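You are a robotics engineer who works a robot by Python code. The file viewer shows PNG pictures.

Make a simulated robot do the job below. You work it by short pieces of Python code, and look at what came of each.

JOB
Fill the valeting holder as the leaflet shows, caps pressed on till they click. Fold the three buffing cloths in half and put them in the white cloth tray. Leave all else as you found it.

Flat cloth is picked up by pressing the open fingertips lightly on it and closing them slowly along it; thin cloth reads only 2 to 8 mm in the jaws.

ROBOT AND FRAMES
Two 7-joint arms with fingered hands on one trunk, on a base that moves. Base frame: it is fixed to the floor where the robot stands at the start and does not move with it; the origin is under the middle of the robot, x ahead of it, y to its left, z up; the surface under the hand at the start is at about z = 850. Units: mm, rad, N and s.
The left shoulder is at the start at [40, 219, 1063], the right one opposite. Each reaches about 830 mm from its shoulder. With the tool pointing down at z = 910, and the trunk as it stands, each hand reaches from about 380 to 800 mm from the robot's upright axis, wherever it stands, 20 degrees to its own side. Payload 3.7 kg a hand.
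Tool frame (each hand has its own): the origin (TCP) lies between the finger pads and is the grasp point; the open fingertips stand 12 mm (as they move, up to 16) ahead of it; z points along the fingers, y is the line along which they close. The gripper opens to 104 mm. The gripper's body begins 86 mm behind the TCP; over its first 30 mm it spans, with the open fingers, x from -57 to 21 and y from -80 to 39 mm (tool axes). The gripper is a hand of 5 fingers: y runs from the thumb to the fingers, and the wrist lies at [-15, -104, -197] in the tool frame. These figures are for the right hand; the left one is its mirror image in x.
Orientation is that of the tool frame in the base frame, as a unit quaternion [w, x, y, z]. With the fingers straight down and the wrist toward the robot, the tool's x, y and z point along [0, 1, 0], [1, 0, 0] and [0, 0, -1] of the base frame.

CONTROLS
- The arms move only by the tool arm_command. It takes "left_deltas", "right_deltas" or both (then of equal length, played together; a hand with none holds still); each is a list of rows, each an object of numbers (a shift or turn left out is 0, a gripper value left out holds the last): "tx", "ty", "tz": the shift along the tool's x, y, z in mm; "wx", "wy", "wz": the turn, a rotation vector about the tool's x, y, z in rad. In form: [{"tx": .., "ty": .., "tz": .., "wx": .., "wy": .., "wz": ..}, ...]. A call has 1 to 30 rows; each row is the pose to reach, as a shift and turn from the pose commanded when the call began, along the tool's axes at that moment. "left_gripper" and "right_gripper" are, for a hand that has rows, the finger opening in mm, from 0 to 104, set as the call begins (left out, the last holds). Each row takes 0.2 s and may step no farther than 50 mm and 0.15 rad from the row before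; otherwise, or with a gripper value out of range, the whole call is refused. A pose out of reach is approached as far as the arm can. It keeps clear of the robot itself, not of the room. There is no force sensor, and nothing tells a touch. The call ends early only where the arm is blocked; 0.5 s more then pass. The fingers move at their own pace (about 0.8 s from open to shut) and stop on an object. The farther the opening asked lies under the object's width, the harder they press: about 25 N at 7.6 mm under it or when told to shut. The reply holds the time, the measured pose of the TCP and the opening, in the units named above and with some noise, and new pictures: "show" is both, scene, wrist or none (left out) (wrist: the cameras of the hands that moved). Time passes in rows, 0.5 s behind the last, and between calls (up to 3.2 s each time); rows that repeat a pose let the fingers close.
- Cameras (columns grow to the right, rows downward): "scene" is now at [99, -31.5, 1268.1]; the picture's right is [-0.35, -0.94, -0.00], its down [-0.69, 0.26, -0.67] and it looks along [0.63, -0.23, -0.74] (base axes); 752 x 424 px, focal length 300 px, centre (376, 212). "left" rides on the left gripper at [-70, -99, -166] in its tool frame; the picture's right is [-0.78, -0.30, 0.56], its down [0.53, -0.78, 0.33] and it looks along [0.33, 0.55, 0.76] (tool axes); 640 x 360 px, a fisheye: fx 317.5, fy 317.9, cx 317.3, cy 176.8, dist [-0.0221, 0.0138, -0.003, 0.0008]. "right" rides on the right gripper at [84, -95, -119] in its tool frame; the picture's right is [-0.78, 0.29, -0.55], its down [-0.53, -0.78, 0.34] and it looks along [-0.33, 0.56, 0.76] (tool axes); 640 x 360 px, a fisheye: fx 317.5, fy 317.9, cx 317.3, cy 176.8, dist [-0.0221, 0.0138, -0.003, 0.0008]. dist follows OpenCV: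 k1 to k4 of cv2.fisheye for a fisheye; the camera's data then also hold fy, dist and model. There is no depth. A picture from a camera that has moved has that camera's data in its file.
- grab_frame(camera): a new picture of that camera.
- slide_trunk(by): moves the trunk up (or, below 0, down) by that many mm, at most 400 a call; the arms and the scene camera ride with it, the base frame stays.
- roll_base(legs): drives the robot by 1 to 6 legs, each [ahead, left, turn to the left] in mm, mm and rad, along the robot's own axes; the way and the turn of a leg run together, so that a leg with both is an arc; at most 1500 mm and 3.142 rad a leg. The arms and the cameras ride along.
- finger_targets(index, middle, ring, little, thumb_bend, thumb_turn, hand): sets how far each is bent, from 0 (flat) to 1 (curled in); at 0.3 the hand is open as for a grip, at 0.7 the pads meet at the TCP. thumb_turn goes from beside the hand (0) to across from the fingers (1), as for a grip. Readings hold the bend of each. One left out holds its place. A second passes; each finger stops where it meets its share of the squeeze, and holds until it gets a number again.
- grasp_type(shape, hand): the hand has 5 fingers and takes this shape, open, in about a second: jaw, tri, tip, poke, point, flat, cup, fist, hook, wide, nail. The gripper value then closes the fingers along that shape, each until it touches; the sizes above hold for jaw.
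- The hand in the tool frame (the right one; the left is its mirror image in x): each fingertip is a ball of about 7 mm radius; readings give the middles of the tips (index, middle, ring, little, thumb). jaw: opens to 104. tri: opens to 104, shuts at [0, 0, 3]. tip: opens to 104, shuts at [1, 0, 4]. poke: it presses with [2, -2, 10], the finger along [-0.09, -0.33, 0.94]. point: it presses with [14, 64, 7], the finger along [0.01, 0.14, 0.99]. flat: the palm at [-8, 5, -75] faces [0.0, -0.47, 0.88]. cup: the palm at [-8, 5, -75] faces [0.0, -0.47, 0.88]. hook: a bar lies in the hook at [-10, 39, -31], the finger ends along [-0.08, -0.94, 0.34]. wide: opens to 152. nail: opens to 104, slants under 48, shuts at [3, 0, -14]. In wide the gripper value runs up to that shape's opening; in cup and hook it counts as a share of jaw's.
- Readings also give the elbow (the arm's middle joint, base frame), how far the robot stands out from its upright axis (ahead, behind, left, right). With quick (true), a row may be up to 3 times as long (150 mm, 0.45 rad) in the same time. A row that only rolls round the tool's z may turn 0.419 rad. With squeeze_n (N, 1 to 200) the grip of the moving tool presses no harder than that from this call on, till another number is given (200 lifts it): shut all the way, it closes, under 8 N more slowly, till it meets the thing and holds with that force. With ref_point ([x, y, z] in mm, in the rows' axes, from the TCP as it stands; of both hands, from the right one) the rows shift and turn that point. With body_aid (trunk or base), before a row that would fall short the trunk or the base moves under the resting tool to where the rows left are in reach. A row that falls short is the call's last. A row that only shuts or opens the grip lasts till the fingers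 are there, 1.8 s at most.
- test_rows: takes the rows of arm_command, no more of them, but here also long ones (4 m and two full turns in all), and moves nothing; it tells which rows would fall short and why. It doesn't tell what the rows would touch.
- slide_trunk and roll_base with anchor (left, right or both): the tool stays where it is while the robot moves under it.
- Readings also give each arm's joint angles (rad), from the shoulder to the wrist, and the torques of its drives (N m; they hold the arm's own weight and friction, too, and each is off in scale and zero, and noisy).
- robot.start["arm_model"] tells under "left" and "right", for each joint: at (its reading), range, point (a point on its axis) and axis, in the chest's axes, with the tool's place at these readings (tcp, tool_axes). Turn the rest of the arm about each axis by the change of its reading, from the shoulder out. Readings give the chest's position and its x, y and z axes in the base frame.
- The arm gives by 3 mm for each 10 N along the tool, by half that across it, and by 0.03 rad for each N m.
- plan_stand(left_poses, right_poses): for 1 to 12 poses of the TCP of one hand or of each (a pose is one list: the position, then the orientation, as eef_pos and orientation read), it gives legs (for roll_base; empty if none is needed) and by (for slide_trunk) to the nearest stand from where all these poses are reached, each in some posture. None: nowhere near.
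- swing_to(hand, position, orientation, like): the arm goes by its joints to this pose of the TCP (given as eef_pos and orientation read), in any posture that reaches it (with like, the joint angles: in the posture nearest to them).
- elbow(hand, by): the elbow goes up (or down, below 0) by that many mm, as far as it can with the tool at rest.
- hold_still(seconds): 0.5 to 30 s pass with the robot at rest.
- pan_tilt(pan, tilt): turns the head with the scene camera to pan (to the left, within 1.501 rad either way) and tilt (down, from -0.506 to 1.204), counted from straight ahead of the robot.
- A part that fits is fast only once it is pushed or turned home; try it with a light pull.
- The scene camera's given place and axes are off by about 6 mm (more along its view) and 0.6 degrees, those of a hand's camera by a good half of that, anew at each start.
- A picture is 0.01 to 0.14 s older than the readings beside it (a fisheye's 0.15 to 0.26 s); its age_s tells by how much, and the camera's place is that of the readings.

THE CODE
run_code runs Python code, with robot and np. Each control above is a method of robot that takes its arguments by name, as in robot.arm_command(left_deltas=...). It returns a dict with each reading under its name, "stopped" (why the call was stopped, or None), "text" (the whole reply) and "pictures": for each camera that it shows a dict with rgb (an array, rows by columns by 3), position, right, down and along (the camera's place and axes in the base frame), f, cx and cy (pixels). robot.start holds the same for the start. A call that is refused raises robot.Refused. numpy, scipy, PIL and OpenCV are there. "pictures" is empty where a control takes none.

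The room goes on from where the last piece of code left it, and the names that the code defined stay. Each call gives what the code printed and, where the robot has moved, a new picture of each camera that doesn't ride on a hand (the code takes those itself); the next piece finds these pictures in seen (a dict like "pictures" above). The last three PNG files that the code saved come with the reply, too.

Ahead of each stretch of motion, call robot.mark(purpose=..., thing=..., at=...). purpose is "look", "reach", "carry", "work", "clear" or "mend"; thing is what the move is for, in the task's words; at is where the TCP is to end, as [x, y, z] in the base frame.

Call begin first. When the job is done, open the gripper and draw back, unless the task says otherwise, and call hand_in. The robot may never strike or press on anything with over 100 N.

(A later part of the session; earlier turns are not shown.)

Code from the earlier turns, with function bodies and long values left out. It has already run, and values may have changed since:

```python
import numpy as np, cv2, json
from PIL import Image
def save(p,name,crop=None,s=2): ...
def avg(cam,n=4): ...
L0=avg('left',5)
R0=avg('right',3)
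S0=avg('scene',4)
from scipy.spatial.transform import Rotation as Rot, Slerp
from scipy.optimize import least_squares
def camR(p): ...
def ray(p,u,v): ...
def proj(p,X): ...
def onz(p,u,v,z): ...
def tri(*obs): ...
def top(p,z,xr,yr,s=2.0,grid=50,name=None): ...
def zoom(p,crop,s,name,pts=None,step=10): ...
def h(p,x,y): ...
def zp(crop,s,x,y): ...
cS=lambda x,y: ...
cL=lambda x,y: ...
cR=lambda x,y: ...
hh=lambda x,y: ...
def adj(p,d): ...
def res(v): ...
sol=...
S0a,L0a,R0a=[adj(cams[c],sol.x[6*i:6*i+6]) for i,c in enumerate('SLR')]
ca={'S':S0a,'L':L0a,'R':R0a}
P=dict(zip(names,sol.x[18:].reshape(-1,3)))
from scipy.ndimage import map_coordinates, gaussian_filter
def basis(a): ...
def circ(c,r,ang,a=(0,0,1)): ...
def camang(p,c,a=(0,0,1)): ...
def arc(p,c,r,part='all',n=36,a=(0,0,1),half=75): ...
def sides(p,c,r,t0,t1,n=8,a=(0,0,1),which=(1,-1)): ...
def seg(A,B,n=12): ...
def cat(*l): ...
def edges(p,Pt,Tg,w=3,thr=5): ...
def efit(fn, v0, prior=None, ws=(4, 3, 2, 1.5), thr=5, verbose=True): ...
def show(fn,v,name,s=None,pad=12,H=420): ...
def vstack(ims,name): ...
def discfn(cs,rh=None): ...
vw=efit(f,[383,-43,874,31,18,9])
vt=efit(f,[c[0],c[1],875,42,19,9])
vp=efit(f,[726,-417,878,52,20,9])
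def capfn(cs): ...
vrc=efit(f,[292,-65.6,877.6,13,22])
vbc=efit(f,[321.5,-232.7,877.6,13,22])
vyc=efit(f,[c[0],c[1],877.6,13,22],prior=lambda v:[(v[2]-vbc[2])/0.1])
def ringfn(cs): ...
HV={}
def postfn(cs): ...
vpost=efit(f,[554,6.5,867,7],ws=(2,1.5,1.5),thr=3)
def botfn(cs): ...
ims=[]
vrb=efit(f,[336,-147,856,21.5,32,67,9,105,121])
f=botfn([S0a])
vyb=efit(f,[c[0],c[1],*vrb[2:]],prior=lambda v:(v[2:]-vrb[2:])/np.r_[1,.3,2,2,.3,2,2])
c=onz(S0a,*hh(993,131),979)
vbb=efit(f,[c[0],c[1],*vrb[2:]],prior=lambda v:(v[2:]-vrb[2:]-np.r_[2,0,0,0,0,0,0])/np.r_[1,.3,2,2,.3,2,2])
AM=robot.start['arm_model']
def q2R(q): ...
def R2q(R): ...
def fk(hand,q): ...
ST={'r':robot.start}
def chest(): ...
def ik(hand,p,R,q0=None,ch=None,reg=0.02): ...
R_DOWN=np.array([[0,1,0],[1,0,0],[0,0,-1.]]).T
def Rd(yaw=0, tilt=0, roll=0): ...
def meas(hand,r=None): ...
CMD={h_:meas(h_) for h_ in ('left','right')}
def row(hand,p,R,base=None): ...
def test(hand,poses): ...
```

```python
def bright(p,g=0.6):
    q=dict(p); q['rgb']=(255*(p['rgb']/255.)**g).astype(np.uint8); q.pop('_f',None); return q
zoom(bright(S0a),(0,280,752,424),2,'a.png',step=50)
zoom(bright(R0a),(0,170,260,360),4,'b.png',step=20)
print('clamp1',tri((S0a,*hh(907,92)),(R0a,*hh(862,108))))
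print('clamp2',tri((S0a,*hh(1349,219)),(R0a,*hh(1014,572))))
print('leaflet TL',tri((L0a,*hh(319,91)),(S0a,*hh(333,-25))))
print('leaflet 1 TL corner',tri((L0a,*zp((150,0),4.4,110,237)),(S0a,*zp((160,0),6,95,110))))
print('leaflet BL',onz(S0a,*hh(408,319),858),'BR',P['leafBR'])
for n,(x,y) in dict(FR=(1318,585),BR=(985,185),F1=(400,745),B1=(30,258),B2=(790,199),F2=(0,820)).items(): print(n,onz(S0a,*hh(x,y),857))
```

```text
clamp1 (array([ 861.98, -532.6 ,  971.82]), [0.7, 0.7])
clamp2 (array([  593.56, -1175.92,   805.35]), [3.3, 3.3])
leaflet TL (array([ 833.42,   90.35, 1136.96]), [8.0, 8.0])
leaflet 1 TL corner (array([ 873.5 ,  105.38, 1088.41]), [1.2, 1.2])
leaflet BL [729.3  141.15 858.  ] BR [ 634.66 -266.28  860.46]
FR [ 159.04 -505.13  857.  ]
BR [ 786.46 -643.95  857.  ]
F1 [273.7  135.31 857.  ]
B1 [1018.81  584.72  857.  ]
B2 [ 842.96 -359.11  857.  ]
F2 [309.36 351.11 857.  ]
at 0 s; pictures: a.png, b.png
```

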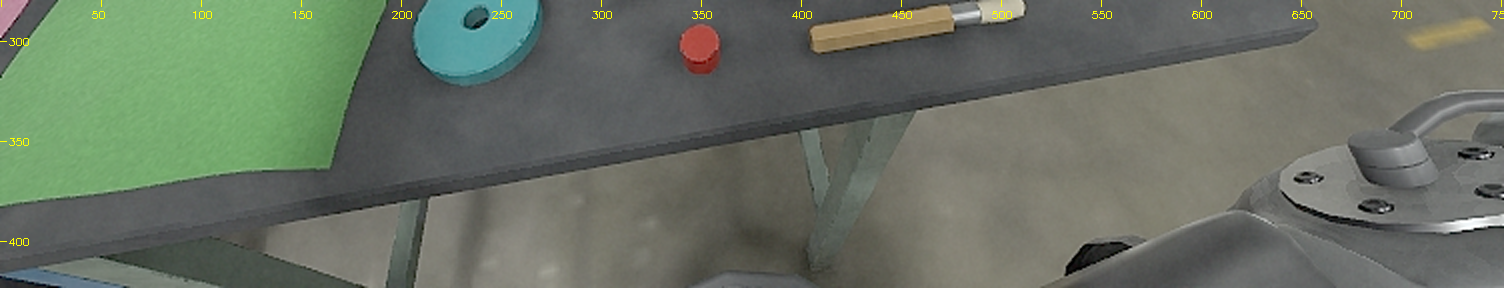

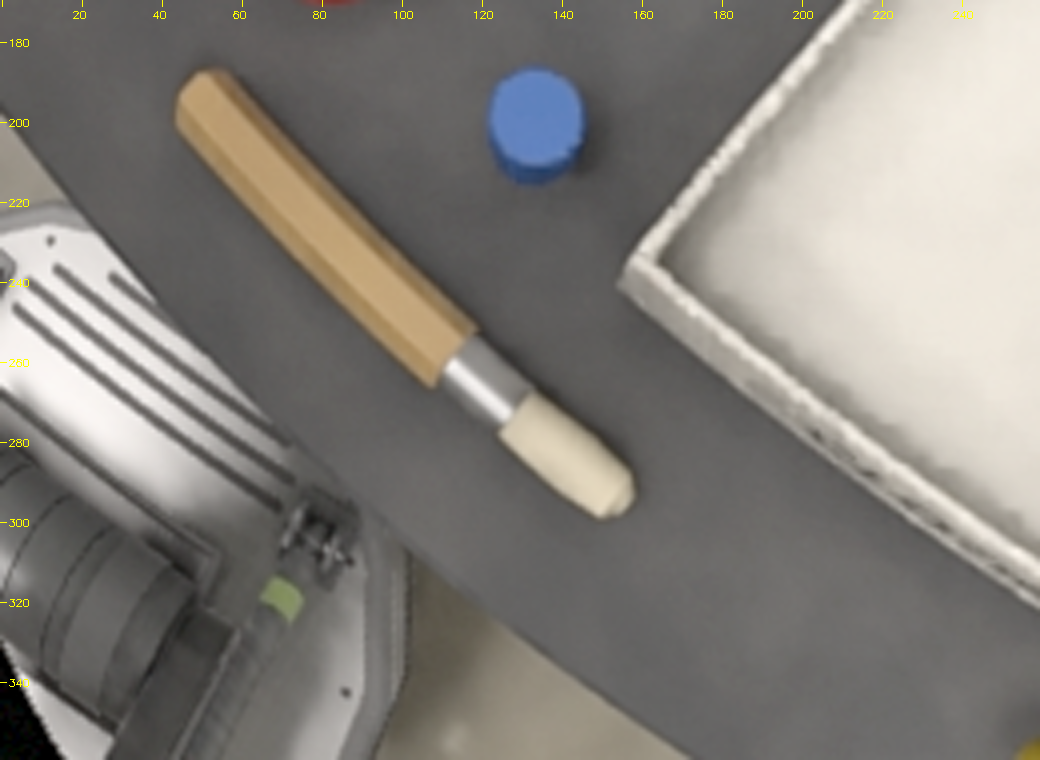

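```python
print('foot',onz(S0a,410,413,0))
for z in (200,250,300,350): print(z,'base front (scene)',onz(S0a,380,416,z),'base (R cam)',onz(R0a,15,221,z),onz(R0a,101,308,z),onz(R0a,100,340,z))
qn=[1.2,0.6,-0.6,0.8,0.6,-1.0,0.1]
for tl in (0,2,4):
  for yaw in (-5,-10,-15):
    for back in (0,8):
        p=np.array([728,-418,869.])-back*np.array([np.cos(np.radians(yaw)),np.sin(np.radians(yaw)),0])
        q,e,el=ik('right',p,Rd(yaw,tl),qn,reg=0.002); print(tl,yaw,back,q,round(e,2),el.round())
def pl(p,R): return [float(x) for x in p]+R2q(R)
print(robot.plan_stand(right_poses=[pl((728,-418,869),Rd(-10)),pl((728,-418,930),Rd(-10)),pl((553,6,880),Rd(10))])['text'])
print(robot.plan_stand(right_poses=[pl((748,-418,869),Rd(-10)),pl((553,6,880),Rd(10))])['text'])
```

```text
foot [ 240.96 -215.93    0.  ]
200 base front (scene) [ 242.15 -100.34  200.  ] base (R cam) [218.92 160.48 200.  ] [ 154.72 -215.22  200.  ] [  64.26 -251.36  200.  ]
250 base front (scene) [235.53 -97.27 250.  ] base (R cam) [219.36 138.87 250.  ] [ 158.32 -218.34  250.  ] [  72.32 -252.7   250.  ]
300 base front (scene) [228.9 -94.2 300. ] base (R cam) [219.8  117.26 300.  ] [ 161.92 -221.46  300.  ] [  80.37 -254.04  300.  ]
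350 base front (scene) [222.27 -91.13 350.  ] base (R cam) [220.24  95.64 350.  ] [ 165.52 -224.58  350.  ] [  88.42 -255.38  350.  ]
0 -5 0 [ 1.52  0.37 -0.56  0.13  0.73 -0.99 -0.25] 4.49 [ 340. -324. 1064.]
0 -5 8 [ 1.46  0.41 -0.54  0.27  0.71 -1.06 -0.2 ] 0.0 [ 335. -336. 1047.]
0 -10 0 [ 1.52  0.36 -0.65  0.13  0.74 -0.98 -0.13] 2.32 [ 341. -320. 1064.]
0 -10 8 [ 1.42  0.44 -0.64  0.38  0.72 -1.08 -0.03] 0.0 [ 331. -343. 1036.]
0 -15 0 [ 1.53  0.36 -0.86  0.13  0.87 -0.97  0.01] 0.76 [ 343. -316. 1064.]
0 -15 8 [ 1.42  0.45 -0.74  0.43  0.73 -1.09  0.13] 0.0 [ 330. -346. 1033.]
2 -5 0 [ 1.49  0.39 -0.53  0.19  0.71 -0.99 -0.24] 0.0 [ 338. -330. 1055.]
2 -5 8 [ 1.37  0.47 -0.56  0.46  0.73 -1.08 -0.13] 0.0 [ 326. -352. 1023.]
2 -10 0 [ 1.43  0.43 -0.63  0.34  0.72 -1.03 -0.04] 0.0 [ 333. -340. 1037.]
2 -10 8 [ 1.36  0.48 -0.64  0.52  0.72 -1.09  0.03] 0.0 [ 323. -356. 1019.]
2 -15 0 [ 1.42  0.44 -0.72  0.41  0.71 -1.04  0.12] 0.0 [ 331. -343. 1033.]
2 -15 8 [ 1.36  0.49 -0.71  0.56  0.7  -1.1   0.18] 0.0 [ 322. -358. 1018.]
4 -5 0 [ 1.38  0.46 -0.55  0.43  0.73 -1.03 -0.14] 0.0 [ 327. -350. 1024.]
4 -5 8 [ 1.32  0.5  -0.55  0.57  0.73 -1.08 -0.08] 0.0 [ 318. -363. 1008.]
4 -10 0 [ 1.36  0.47 -0.63  0.5   0.71 -1.04  0.02] 0.0 [ 324. -354. 1019.]
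4 -10 8 [ 1.31  0.51 -0.61  0.62  0.7  -1.09  0.07] 0.0 [ 316. -365. 1005.]
4 -15 0 [ 1.36  0.49 -0.71  0.54  0.7  -1.05  0.17] 0.0 [ 323. -356. 1018.]
4 -15 8 [ 1.31  0.52 -0.68  0.65  0.67 -1.1   0.21] 0.0 [ 316. -366. 1005.]
legs: [[150.0, 75.0, 0.0], [0.0, 0.0, 0.262]]
by: 100.0
legs: [[150.0, 75.0, 0.0], [0.0, 0.0, 0.262]]
by: 100.0
at 0 s; pictures: scene
```

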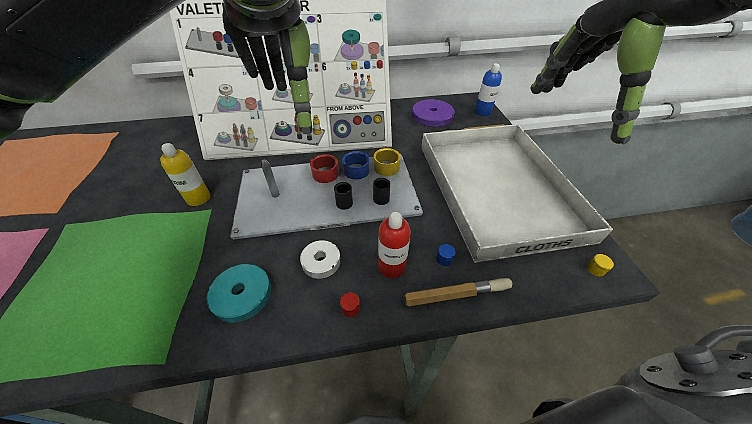

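```python
from scipy.interpolate import PchipInterpolator
def upd(r):
    if 'chest position' in r: ST['r']=r
    return r
def rep(r,hands=('left','right')):
    s='t=%.1f stop=%s'%(r['time'],r['stopped'])
    for h_ in hands:
        p,R=meas(h_,r); e=p-CMD[h_][0]; w=np.degrees(Rot.from_matrix(R@CMD[h_][1].T).as_rotvec())
        s+='\n %s %s err %s rot %s grip %.1f q %s'%(h_,p.round(1).tolist(),e.round(1).tolist(),w.round(1).tolist(),r[h_+'_grip_width'],np.round(r[h_+'_joint angles'],2).tolist())
    print(s,'chest z',r['chest position'][2])
def path(start,wps,v=42,w=0.125,n=None,ease=True):
    ps=[np.asarray(start[0],float)]+[np.asarray(p,float) for p,R in wps]; Rs=[start[1]]+[R for p,R in wps]
    d=[max(np.linalg.norm(ps[i+1]-ps[i])/v,Rot.from_matrix(Rs[i].T@Rs[i+1]).magnitude()/w,1e-3) for i in range(len(wps))]
    s=np.r_[0,np.cumsum(d)]; fp=PchipInterpolator(s,np.array(ps),axis=0) if len(ps)>2 else (lambda t: ps[0]+(ps[1]-ps[0])*t/s[-1])
    sl=Slerp(s,Rot.from_matrix(np.array(Rs)))
    N=n or max(int(np.ceil(s[-1]+(1.0 if ease and s[-1]>1.5 else 0))),1)
    while True:
        wt=np.ones(N)
        if ease and N>=3: wt[0]=0.6; wt[-1]=0.4
        if ease and N>=6: wt[-2]=0.8
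        t=np.minimum(np.cumsum(wt)/wt.sum()*s[-1],s[-1]); out=[(np.array(fp(x)),sl(x).as_matrix()) for x in t]
        al=[start]+out
        if all(np.linalg.norm(al[i+1][0]-al[i][0])<49 and Rot.from_matrix(al[i][1].T@al[i+1][1]).magnitude()<0.147 for i in range(N)) or n: return out
        N+=1
def plan(left=None,right=None,**kw):
    W={k:v for k,v in (('left',left),('right',right)) if v is not None}
    N=max(len(path(CMD[k],v,**kw)) for k,v in W.items())
    return {k:path(CMD[k],v,**{**kw,'n':N}) for k,v in W.items()}
def check(pl_):
    return robot.test_rows(**{k+'_deltas':[row(k,p,R) for p,R in v] for k,v in pl_.items()})['text']
def run(pl_,lg=None,rg=None,sq=None,quiet=False,**kw):
    a={k+'_deltas':[row(k,p,R) for p,R in v] for k,v in pl_.items()}
    if lg is not None: a['left_gripper']=lg
    if rg is not None: a['right_gripper']=rg
    if sq is not None: a['squeeze_n']=sq
    r=upd(robot.arm_command(**a,**kw))
    for k,v in pl_.items(): CMD[k]=v[-1]
    if r['stopped']:
        print('STOPPED',r['text'][:700]); 
        for k in pl_: CMD[k]=meas(k,r)
    if not quiet: rep(r,tuple(pl_))
    return r
def go(left=None,right=None,lg=None,rg=None,sq=None,v=42,w=0.125,force=False,quiet=False,**kw):
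    pl_=plan(left,right,v=v,w=w); t=check(pl_)
    if 'short' in t and not force: raise RuntimeError(t)
    return run(pl_,lg,rg,sq,quiet,**kw)
def grip(hand,val,sq=None,n=1):
    return run({hand:[CMD[hand]]*n},sq=sq,**{hand[0]+'g':val})
def swing(hand,p,R,like):
    r=upd(robot.swing_to(hand=hand,position=[float(x) for x in p],orientation=R2q(R),like=[float(x) for x in like]))
    CMD[hand]=(np.array(p,float),R) if not r['stopped'] else meas(hand,r); rep(r,(hand,)); return r
def mark(pu,th,at): robot.mark(purpose=pu,thing=th,at=[float(x) for x in at])
def simswing(hand,q1):
    q0=np.array(ST['r'][hand+'_joint angles']); c,C=chest()
    for t in np.linspace(0,1,7):
        p,R,pts=fk(hand,q0+(q1-q0)*t); print('  ',(c+C@p).round(),'z',(C@R)[:,2].round(2),'elbow',(c+C@pts[3]).round())
q1,e,el=ik('right',(600,-400,1040),Rd(-15,10),qn); print(q1,e,el); simswing('right',q1)
print(check(plan(left=[((430,300,1060),Rd(-25,0))])))
```

```text
[ 1.26  0.79 -0.48  1.48  0.7  -1.66  0.43] 0.0010359672649621723 [ 263.28 -438.94 1010.23]
   [ 326. -357. 1091.] z [ 0.  0. -1.] elbow [  25. -528. 1135.]
   [ 367. -401. 1090.] z [ 0.1   0.08 -0.99] elbow [  47. -536. 1088.]
   [ 410. -434. 1078.] z [ 0.16  0.12 -0.98] elbow [  80. -534. 1048.]
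   [ 457. -451. 1060.] z [ 0.19  0.14 -0.97] elbow [ 122. -523. 1019.]
   [ 507. -449. 1043.] z [ 0.19  0.12 -0.97] elbow [ 169. -503. 1003.]
   [ 555. -431. 1035.] z [ 0.18  0.06 -0.98] elbow [ 218. -475. 1000.]
   [ 600. -400. 1040.] z [ 0.17 -0.04 -0.98] elbow [ 263. -439. 1010.]
every row is in reach
left fingertips at the last pose, as now bent (base frame): [[479.0, 271.0, 1058.0], [487.0, 286.0, 1057.0], [495.0, 301.0, 1061.0], [498.0, 316.0, 1080.0], [375.0, 326.0, 1059.0]]
at 0 s; pictures: scene
```

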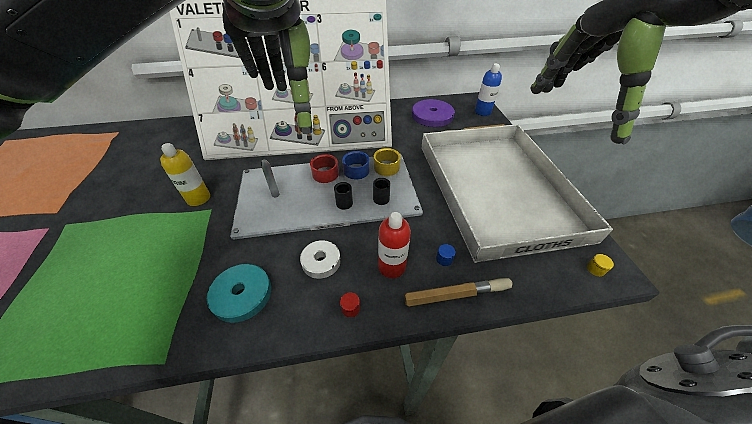

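```python
mark('reach','purple disc',(724,-417,870))
q1,e,el=ik('right',(600,-400,1030),Rd(-18,5),qn)
swing('right',(600,-400,1030),Rd(-18,5),q1)
upd(robot.grasp_type(shape='wide',hand='right'))
r=go(left=[((430,300,1060),Rd(-25,0))],right=[((690,-408,975),Rd(-19,3)),((718,-415,925),Rd(-19,2))],rg=130)
print(r['right_fingertips'])
R1=avg('right',2); S1=avg('scene',2); save(R1,'a.png',s=2); save(S1,'b.png',s=2)
```

```text
t=3.1 stop=None
 right [600.0, -399.5, 1029.8] err [0.0, 0.5, -0.2] rot [-0.0, 0.1, -0.2] grip 103.7 q [1.34, 0.8, -0.6, 1.42, 0.75, -1.7, 0.5] chest z 1062.6
t=7.3 stop=None
 left [429.4, 301.2, 1060.6] err [-0.6, 1.2, 0.6] rot [-0.2, 0.0, -0.0] grip 103.7 q [1.68, 1.24, -1.01, 1.92, 1.66, -1.56, 0.29]
 right [718.4, -415.3, 925.7] err [0.4, -0.3, 0.7] rot [-0.0, -0.1, 0.0] grip 129.5 q [1.44, 0.49, -0.69, 0.6, 0.63, -1.23, 0.26] chest z 1063.0
[[6.0, 70.9, -4.9], [-11.3, 72.1, -4.6], [-28.0, 72.3, -7.1], [-43.1, 68.7, -28.0], [0.7, -72.2, -5.8]]
at 7 s; pictures: scene, a.png, b.png
```

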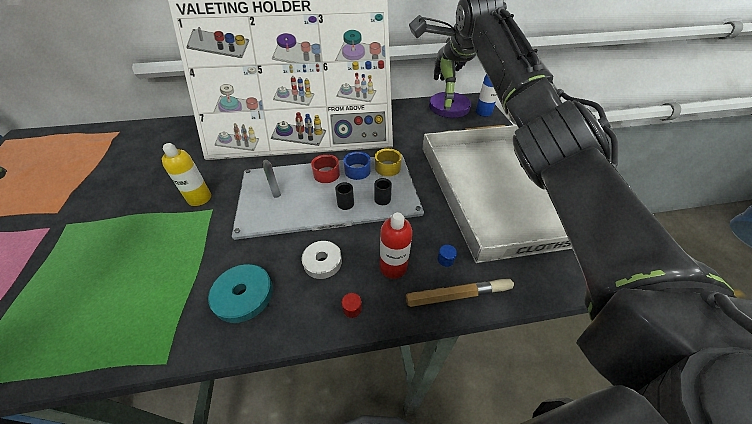

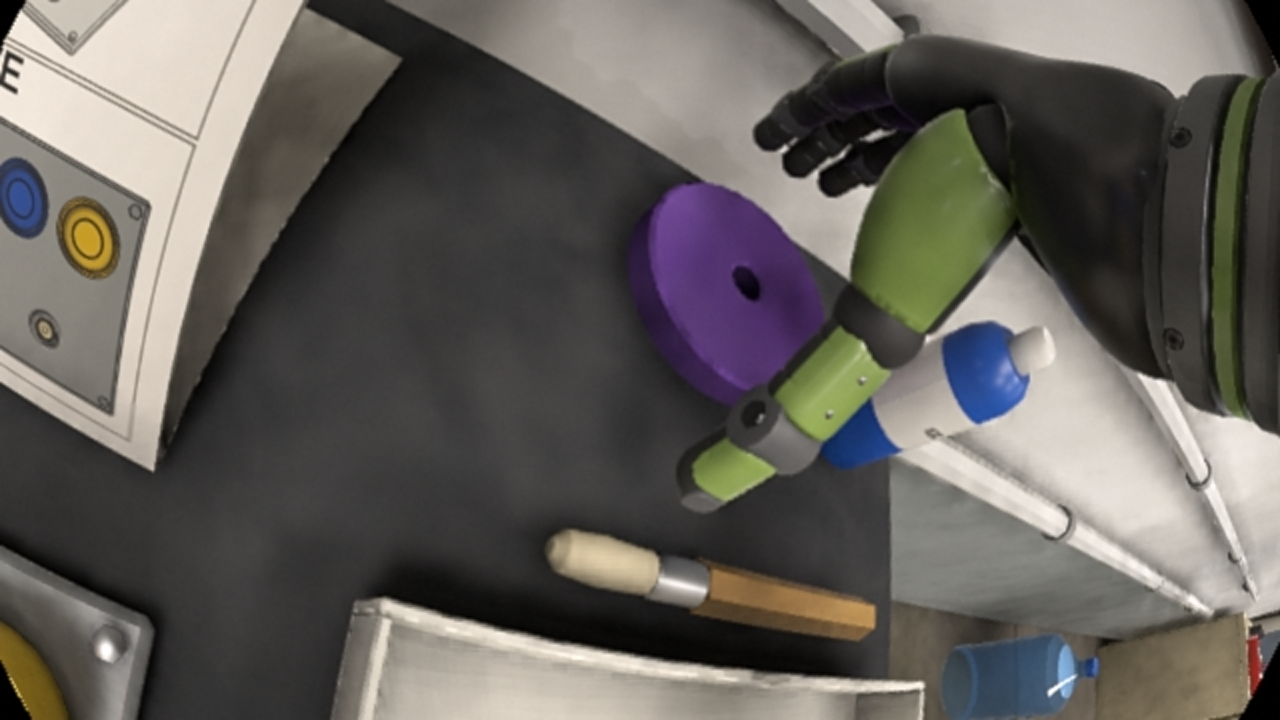

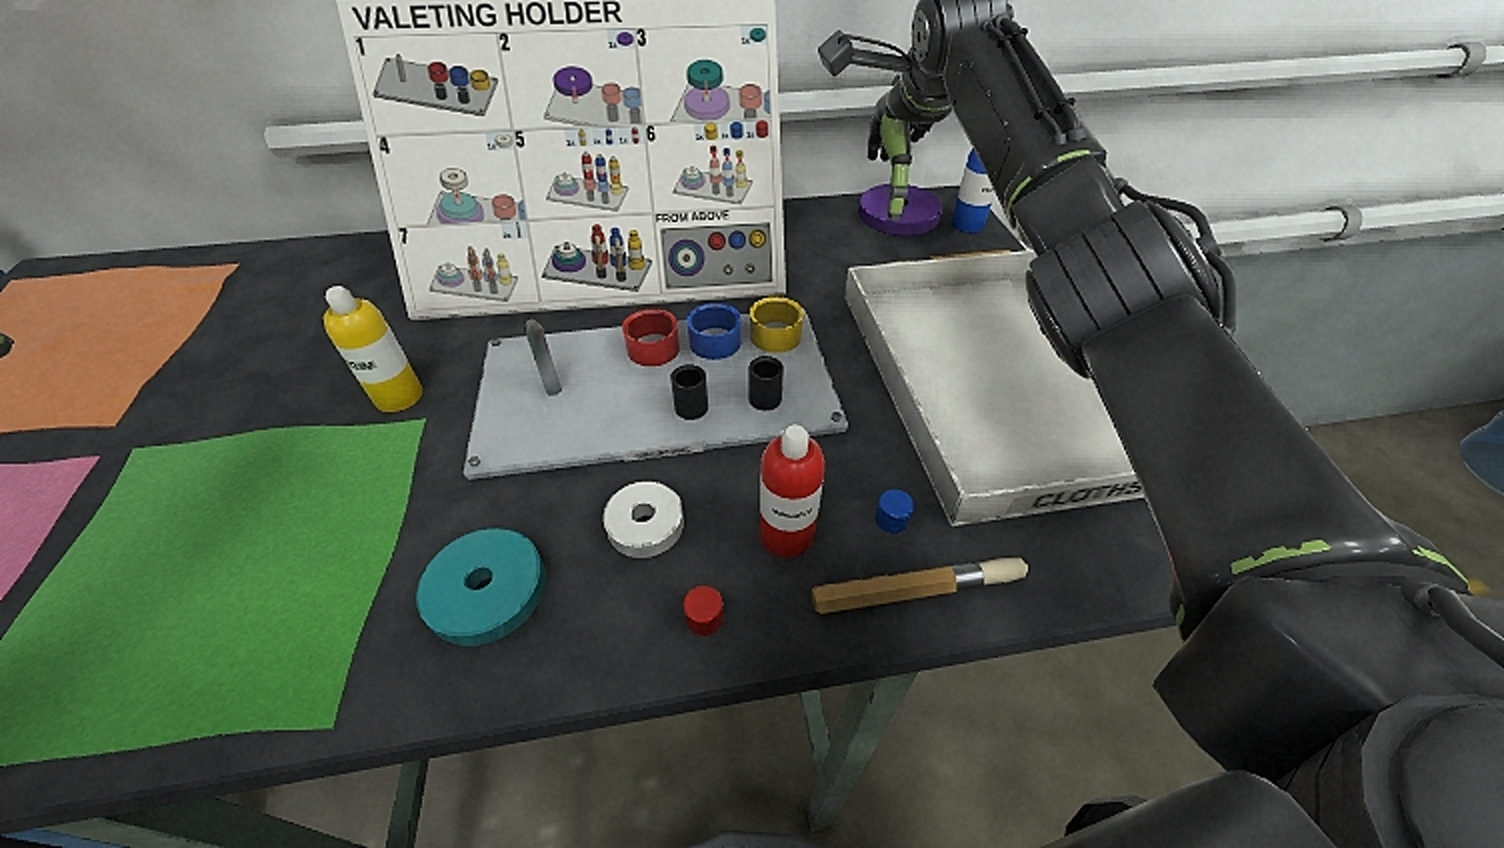

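```python
dS=sol.x[0:6]
def adjS(p):
    # carry the scene camera's correction along in camera axes
    C0=camR(S0); C=camR(p); return adj(p,np.r_[C@C0.T@dS[:3],C@C0.T@dS[3:]])
S1a=adjS(S1)
f=discfn([S1a]); c=onz(S1a,*hh(901,204),875); v1=efit(f,[c[0],c[1],*vp[2:]],prior=lambda v:(v[2:]-vp[2:])/0.1); print('scene',v1); i1=show(f,v1,None)
f=discfn([R1]); c=onz(R1,*hh(746,283),870); v2=efit(f,[c[0],c[1],870,*vp[3:]],prior=lambda v:(v[3:]-vp[3:])/0.1,ws=(8,5,3,2)); print('hand',v2); i2=show(f,v2,None)
vstack([np.hstack([i1,i2])],'a.png')
print('leafBR',onz(R1,*hh(154,470),852),'scrBR',onz(R1,*hh(108,643),864),'trayBL',onz(R1,*hh(385,599),890))
print('blue nozzle',onz(R1,*hh(1046,345),972))
print('table back edge',onz(R1,*hh(400,3),852),onz(R1,*hh(690,175),852),onz(R1,*hh(850,285),852))
print('brush2',onz(R1,*hh(547,552),861),onz(R1,*hh(875,622),861))
print(S1['position'],S0['position'],ST['r']['robot x, y, heading'])
```

```text
n 66 / 70 inl 54 med px 0.26
scene [ 754.71 -480.17  875.19   55.1    15.8     8.54]
  n 63 / 70 inl 56 med px 0.34
hand [ 762.42 -472.2   871.37   55.12   15.78    8.47]
leafBR [ 640.87 -260.45  852.  ] scrBR [ 591.63 -256.28  864.  ] trayBL [ 615.47 -325.38  890.  ]
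blue nozzle [ 711.48 -554.47  972.  ]
table back edge [ 870.06 -289.63  852.  ] [ 836.48 -460.23  852.  ] [ 814.54 -589.49  852.  ]
brush2 [ 636.87 -382.5   861.  ] [ 610.52 -555.06  861.  ]
[ 100.6  -28.5 1268.9] [  99.   -31.5 1268.1] [2.5, -1.4, 0.001]
at 7 s; pictures: a.png
```

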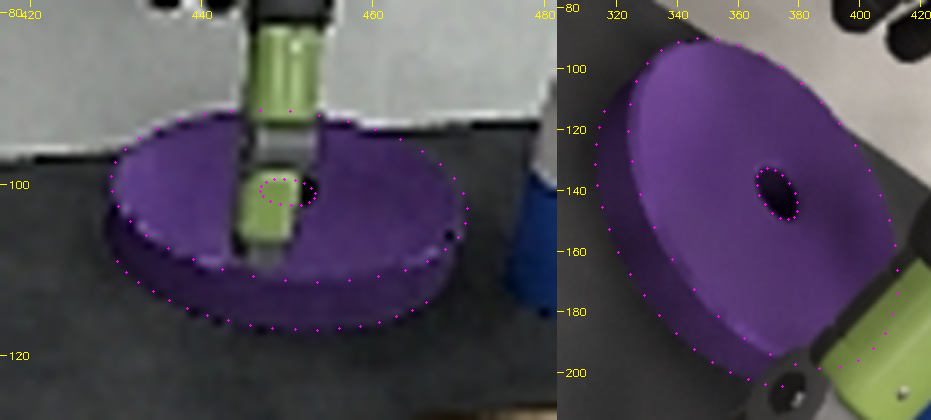

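```python
print('clamp',tri((S1a,*hh(907,92)),(R1,*hh(905,25))), ca['S']['position'])
def chest_at(x,y,th,z=1063): return np.array([x,y,z]),Rot.from_euler('z',th).as_matrix()
pg=np.array([762+2.5,-472+4.3,866])
print(ik('right',pg,Rd(-30,0),qn,ch=chest_at(52,50,0.262),reg=0.005))
print(ik('right',(553,6,880),Rd(10,0),qn,ch=chest_at(52,50,0.262),reg=0.005))
mark('reach','purple disc',pg)
r=upd(robot.roll_base(legs=[[58,44,0.262]],anchor='right')); print(r['text'])
for h_ in ('left','right'): CMD[h_]=meas(h_,r)
```

```text
clamp (array([ 910.65, -546.57,  964.28]), [14.6, 14.6]) [ 100.65  -34.78 1267.65]
(array([ 1.14,  0.86, -0.18,  0.65,  0.4 , -1.23,  0.2 ]), 0.0014761385456260497, array([ 399.48, -327.94,  994.54]))
(array([ 0.97,  0.69, -0.79,  2.13,  0.7 , -1.83,  1.03]), 0.0001980438443698502, array([ 405.17, -277.66,  932.38]))
time: 10.1
left_eef_pos: [388.7, 451.0, 1061.1]
left_orientation: [0.0, 0.767, 0.642, -0.001]
left_grip_width: 103.7
left_shape: jaw
left_bend: [0.3, 0.3, 0.3, 0.3, 0.3, 0.97]
left_fingertips: [[-6.5, 58.3, 2.4], [11.9, 59.4, 3.8], [27.9, 60.5, -0.7], [42.8, 57.6, -18.8], [0.1, -58.8, 2.4]]
left_joint angles: [1.682, 1.234, -1.009, 1.915, 1.665, -1.562, 0.286]
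left_joint torques: [7.88, 0.16, 7.04, -1.71, -0.21, 0.6, -0.1]
left_elbow: [73.1, 588.1, 1086.8]
right_eef_pos: [715.7, -417.4, 924.1]
right_orientation: [0.014, 0.814, 0.581, 0.009]
right_grip_width: 129.5
right_shape: wide
right_bend: [0.23, 0.23, 0.21, 0.13, 0.0, 1.0]
right_fingertips: [[6.0, 70.9, -4.9], [-11.3, 72.1, -4.6], [-28.0, 72.3, -7.1], [-43.1, 68.7, -28.0], [0.7, -72.2, -5.8]]
right_joint angles: [0.995, 1.187, -0.487, 1.222, 0.892, -1.36, 0.393]
right_joint torques: [11.6, 7.69, 5.32, 1.87, -0.31, 0.84, -0.1]
right_elbow: [333.0, -400.8, 1008.0]
trunk travel left (down, up): [-300.0, 171.0]
robot x, y, heading: [48.7, 52.3, 0.257]
stands out: [590.0, 400.0, 580.0, 720.0]
chest position: [52.5, 50.7, 1062.4]
chest axes: [[0.9665, 0.2565, -0.0009], [-0.2565, 0.9665, 0.0009], [0.0011, -0.0006, 1.0]]
head pan, tilt: [-0.354, 0.831]
at 10 s; pictures: scene
```

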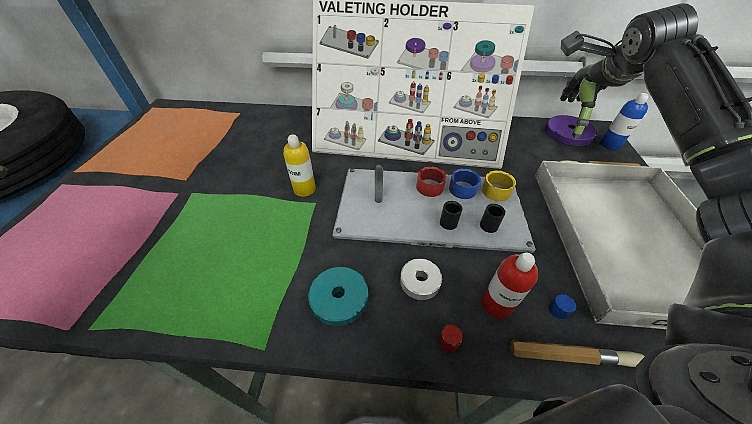

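```python
R2=avg('right',3); S2=avg('scene',4); L2=avg('left',2); S2a=adjS(S2)
def fixp(vp_,idx,s=0.1): 
    return lambda v:(v[idx]-np.asarray(vp_)[idx])/s
f=discfn([R2]); v2=efit(f,[762,-472,871,*vp[3:]],prior=lambda v:(v[3:]-vp[3:])/0.1,ws=(6,4,3,2)); print('hand',v2); i2=show(f,v2,None)
def botfn2(cs):
    def fn(v):
        x,y,zb=v[:3]; r=22.0; o=[]
        for p in cs:
            l=[sides(p,(x,y,zb),r,5,80,n=12),arc(p,(x,y,zb),r,'near',n=20,half=60),arc(p,(x,y,zb+35.5),r,'near',n=20,half=60),arc(p,(x,y,zb+71),r,'near',n=20,half=60),sides(p,(x,y,zb),9,104,114,n=4)]
            o.append((p,*cat(*l)))
        return o
    return fn
f=botfn2([R2]); vb=efit(f,[706,-546,855],ws=(8,5,3,2)); print('blue',vb); i3=show(f,vb,None)
vstack([np.hstack([i2,i3])],'a.png'); save(S2,'b.png',s=2); save(R2,'c.png',s=2)
```

```text
n 66 / 70 inl 61 med px 0.17
hand [ 762.36 -476.7   864.26   55.1    15.83    8.52]
  n 35 / 62 inl 23 med px 0.58
blue [ 707.91 -546.32  853.14]
at 10 s; pictures: a.png, b.png, c.png
```

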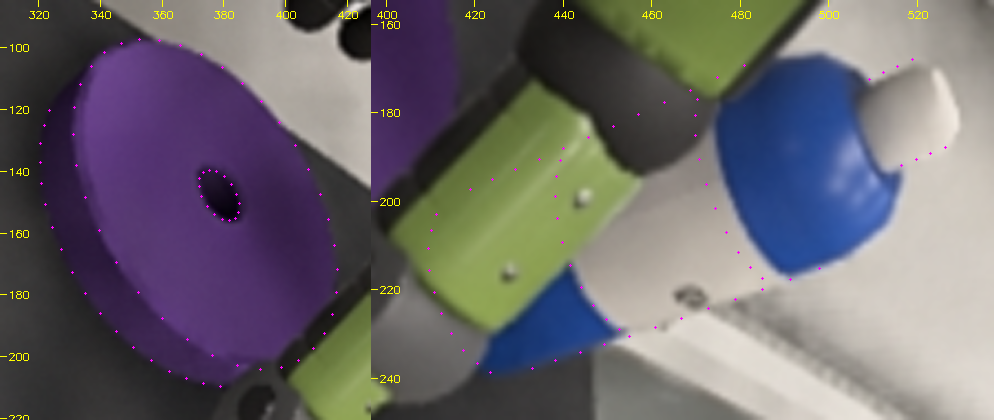

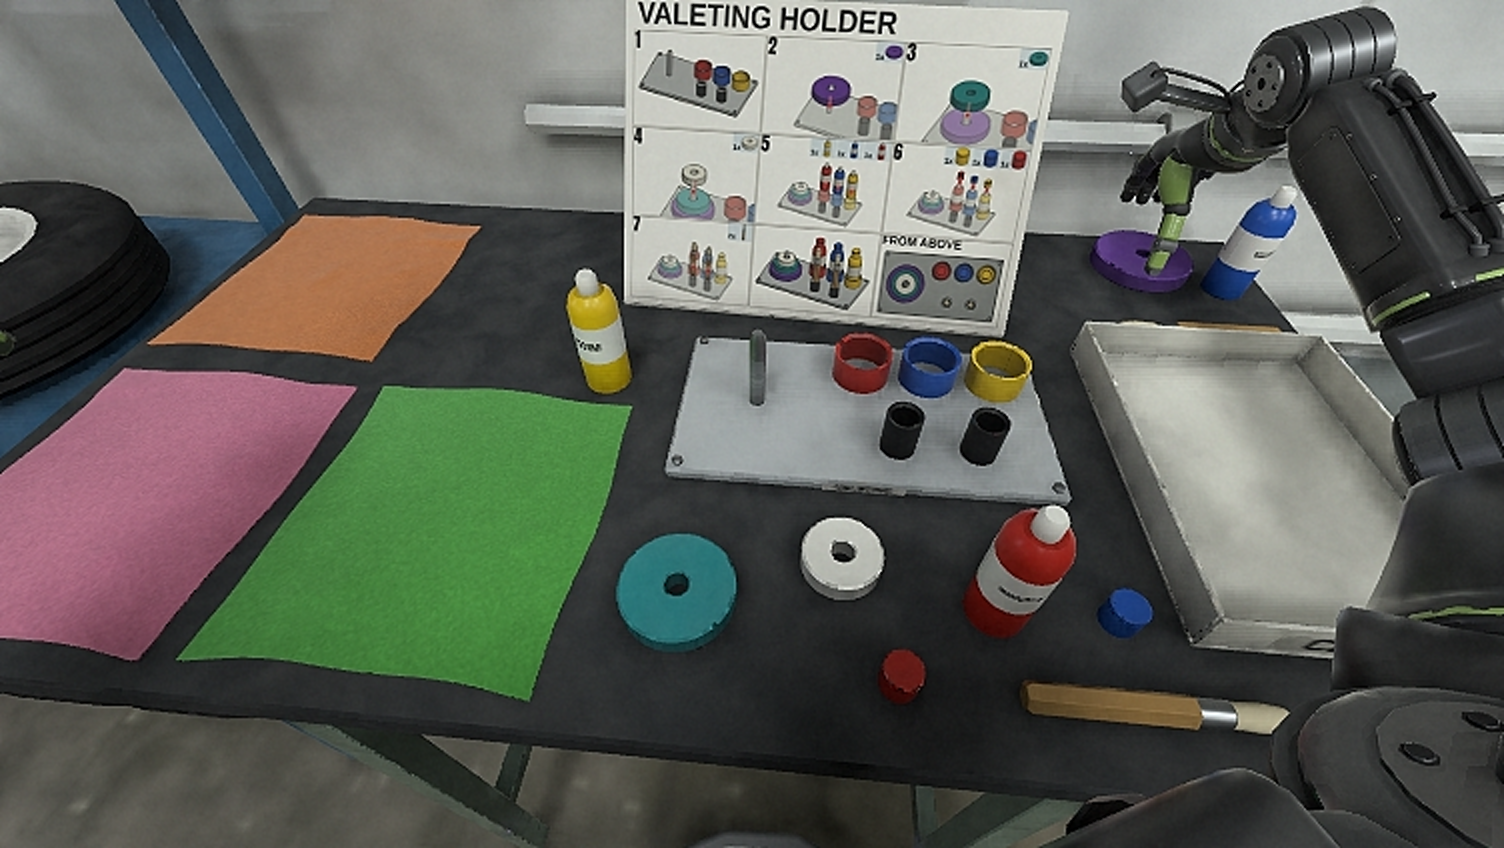

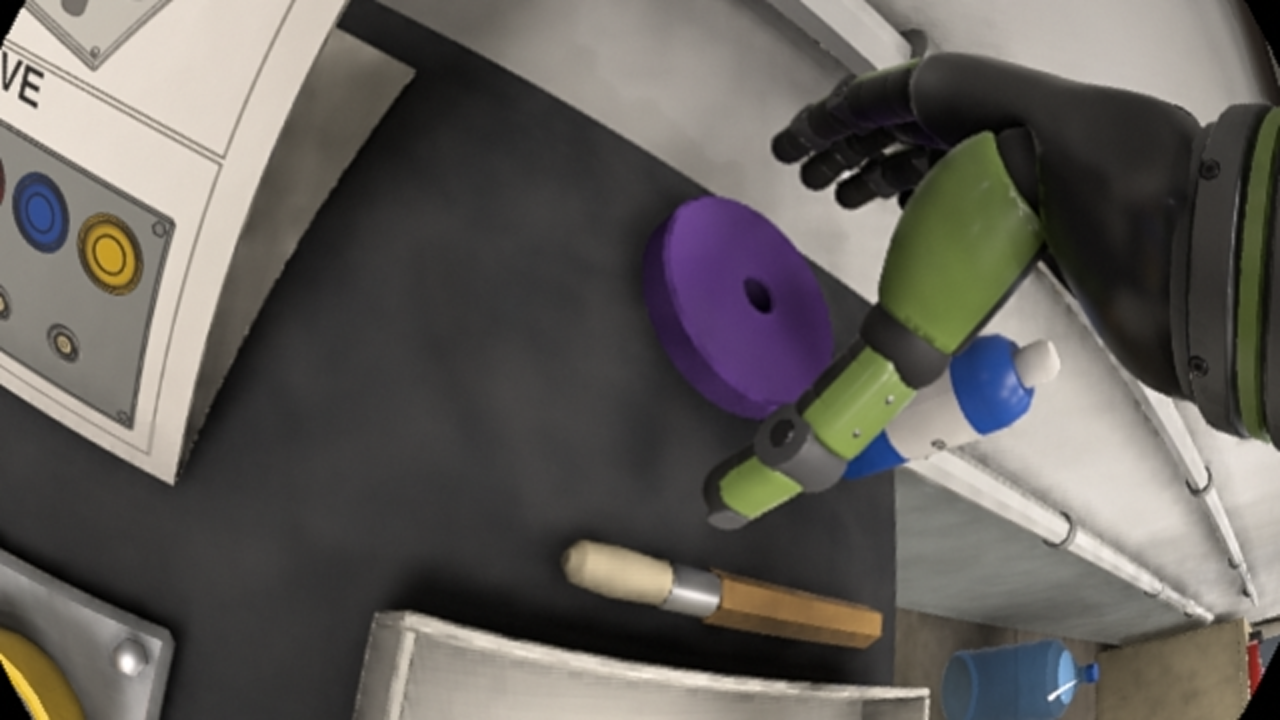

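```python
def camtool(p,hand,r=None):
    t,R=meas(hand,r); return R.T@(p['position']-t),R.T@camR(p)
print(camtool(R2,'right'))
def gray(p): return cv2.cvtColor(p['rgb'],cv2.COLOR_RGB2GRAY)
def match(pa,pb,pts,w=9,sr=22):
    A=gray(pa).astype(np.float32);B=gray(pb).astype(np.float32); out=[]
    for u,v in pts:
        u=int(round(u));v=int(round(v)); T=A[v-w:v+w+1,u-w:u+w+1]; x0=max(u-w-sr,0);y0=max(v-w-sr,0); I=B[y0:v+w+sr+1,x0:u+w+sr+1]
        M=cv2.matchTemplate(I,T,cv2.TM_CCOEFF_NORMED); _,mx,_,(i,j)=cv2.minMaxLoc(M); dx=dy=0
        if 0<i<M.shape[1]-1 and 0<j<M.shape[0]-1:
            dx=0.5*(M[j,i-1]-M[j,i+1])/(M[j,i-1]-2*M[j,i]+M[j,i+1]); dy=0.5*(M[j-1,i]-M[j+1,i])/(M[j-1,i]-2*M[j,i]+M[j+1,i])
        out.append((u,v,x0+i+w+dx,y0+j+w+dy,mx))
    return np.array(out)
pts=np.array([(768,135),(800,160),(835,182),(756,413),(700,495),(829,414),(862,381),(1180,137),(1174,339),(965,112),(1012,228),(905,48),(1178,100),(1150,368)])/2
M=match(R1,R2,pts); print(np.c_[M,M[:,2:4]-M[:,:2]])
I3={'position':np.zeros(3),'right':np.array([1.,0,0]),'down':np.array([0,1.,0]),'along':np.array([0,0,1.])}
K={**R1,**I3}; K.pop('_f',None)
g=M[M[:,4]>0.85]
A=np.array([ray(K,*m[:2]) for m in g]);B=np.array([ray(K,*m[2:4]) for m in g])
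Rr,_=Rot.align_vectors(B,A); print('rot deg',np.degrees(Rr.as_rotvec())); print(proj(K,Rr.apply(A))-g[:,2:4])
# the left camera: same check against the start
ML=match(L0,L2,np.array([(289,397),(717,530),(672,561),(630,265),(497,305),(376,630)])/2); print(np.c_[ML,ML[:,2:4]-ML[:,:2]])
MR=match(R0,R1,np.array([(1240,652),(1228,630)])/2); print(MR)
vstack([np.hstack([R1['rgb'],R2['rgb']]),np.hstack([L0['rgb'],L2['rgb']]),np.hstack([R0['rgb'],R1['rgb']])],'a.png')
```

```text
(array([  87.17, -139.22, -117.83]), array([[-0.78, -0.52, -0.33],
       [ 0.28, -0.78,  0.56],
       [-0.55,  0.34,  0.76]]))
[[384.    68.   393.03  74.17   0.97   9.03   6.17]
 [400.    80.   408.94  86.02   0.96   8.94   6.02]
 [418.    91.   426.82  97.21   0.99   8.82   6.21]
 [378.   206.   392.6  215.02   0.93  14.6    9.02]
 [350.   248.   363.65 256.84   0.98  13.65   8.84]
 [414.   207.   427.62 216.03   0.98  13.62   9.03]
 [431.   190.   444.68 199.94   0.72  13.68   9.94]
 [590.    68.   604.63  83.94   0.86  14.63  15.94]
 [587.   170.   599.36 183.52   0.85  12.36  13.52]
 [482.    56.   496.54  67.35   0.98  14.54  11.35]
 [506.   114.   519.23 125.82   0.93  13.23  11.82]
 [452.    24.   454.9   34.79   0.9    2.9   10.79]
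 [589.    50.   602.66  64.19   0.97  13.66  14.19]
 [575.   184.   579.5  191.77   0.92   4.5    7.77]]
rot deg [-1.42  1.92  1.13]
[[ 3.07  2.73]
 [ 2.98  3.12]
 [ 2.92  3.17]
 [-4.62  0.12]
 [-4.64 -0.18]
 [-3.68  0.7 ]
 [-3.28 -5.88]
 [-1.86 -2.38]
 [-2.73 -1.62]
 [-2.   -1.54]
 [ 9.24 -1.45]
 [-2.24 -4.33]
 [ 5.8   3.46]]
[[144.   198.   146.77 188.4    0.48   2.77  -9.6 ]
 [358.   265.   343.97 280.77   0.93 -14.03  15.77]
 [336.   280.   323.31 294.11   0.83 -12.69  14.11]
 [315.   132.   303.9  143.03   0.94 -11.1   11.03]
 [248.   152.   226.79 173.46   0.9  -21.21  21.46]
 [188.   315.   168.91 323.57   0.71 -19.09   8.57]]
[[620.   326.   630.   345.     0.45]
 [614.   315.   605.55 294.18   0.53]]
at 10 s; pictures: a.png
```

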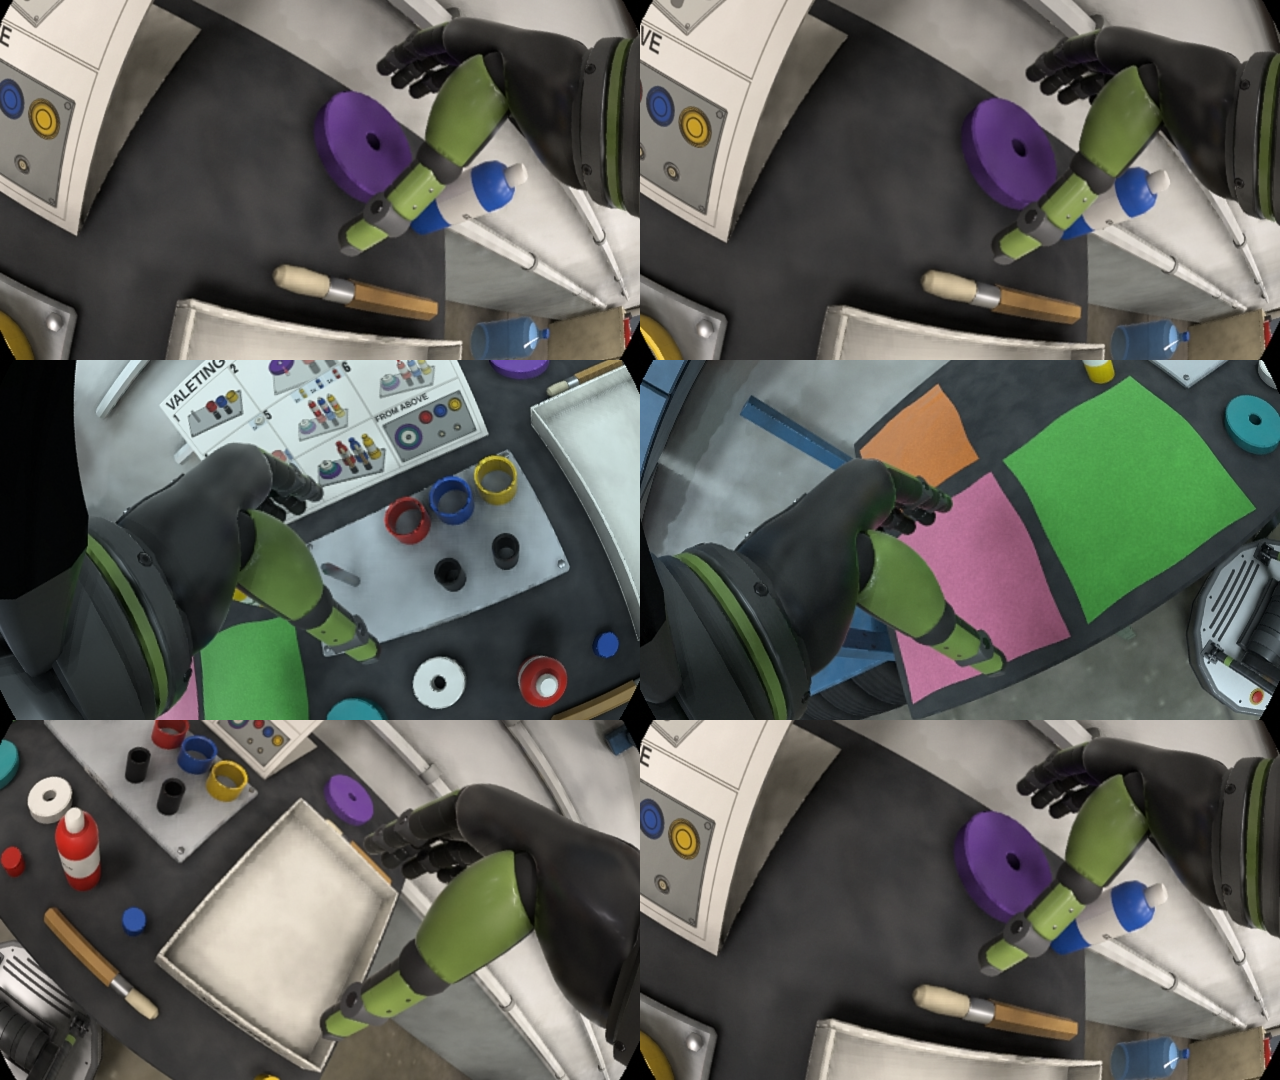

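```python
t,R=np.array([718.4,-415.3,925.7]),Rd(-19,2)
print('R1',R.T@(R1['position']-t),(R.T@camR(R1)).T.round(3).tolist())
a,b=camtool(R2,'right'); print('R2',a,b.T.round(3).tolist())
a,b=camtool(R0,'right',robot.start); print('R0',a,b.T.round(3).tolist())
a,b=camtool(L0,'left',robot.start); print('L0',a,b.T.round(3).tolist())
a,b=camtool(L2,'left'); print('L2',a,b.T.round(3).tolist())
def tipsw(hand,r=None):
    r=r or ST['r']; t,R=meas(hand,r); return t+np.array(r[hand+'_fingertips'])@R.T
def drawtips(p,T,s=2,crop=None):
    im=cv2.resize(p['rgb'],None,fx=s,fy=s,interpolation=cv2.INTER_CUBIC)
    for X in T:
        d=X-p['position']; Pt,_=circ(X,7,np.linspace(0,2*np.pi,14,endpoint=False),d)
        for q in proj(p,Pt): cv2.circle(im,(int(round((q[0]+.5)*s)),int(round((q[1]+.5)*s))),1,(255,0,255),-1)
    if crop: im=im[int(crop[1]*s):int(crop[3]*s),int(crop[0]*s):int(crop[2]*s)]
    return im
T1=t+np.array(ST['r']['right_fingertips'])@R.T
vstack([np.hstack([drawtips(R0,tipsw('right',robot.start),2,(280,40,500,340)),drawtips(R1,T1,2,(280,0,500,300)),drawtips(R2,tipsw('right'),2,(280,0,500,300))]),
        np.hstack([drawtips(L0,tipsw('left',robot.start),2,(200,60,420,340)),drawtips(L2,tipsw('left'),2,(200,60,420,340))])],'a.png')
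```

```text
R1 [  80.67 -140.67 -119.38] [[-0.781, 0.278, -0.559], [-0.522, -0.781, 0.342], [-0.342, 0.559, 0.755]]
R2 [  87.17 -139.22 -117.83] [[-0.783, 0.282, -0.554], [-0.524, -0.779, 0.344], [-0.335, 0.56, 0.758]]
R0 [  83.15  -94.73 -118.55] [[-0.782, 0.292, -0.551], [-0.53, -0.777, 0.34], [-0.329, 0.558, 0.762]]
L0 [ -70.66  -99.9  -166.2 ] [[-0.775, -0.299, 0.557], [0.534, -0.78, 0.325], [0.337, 0.549, 0.764]]
L2 [ -79.53  -96.46 -164.45] [[-0.776, -0.303, 0.553], [0.537, -0.777, 0.329], [0.33, 0.552, 0.766]]
at 10 s; pictures: a.png
```

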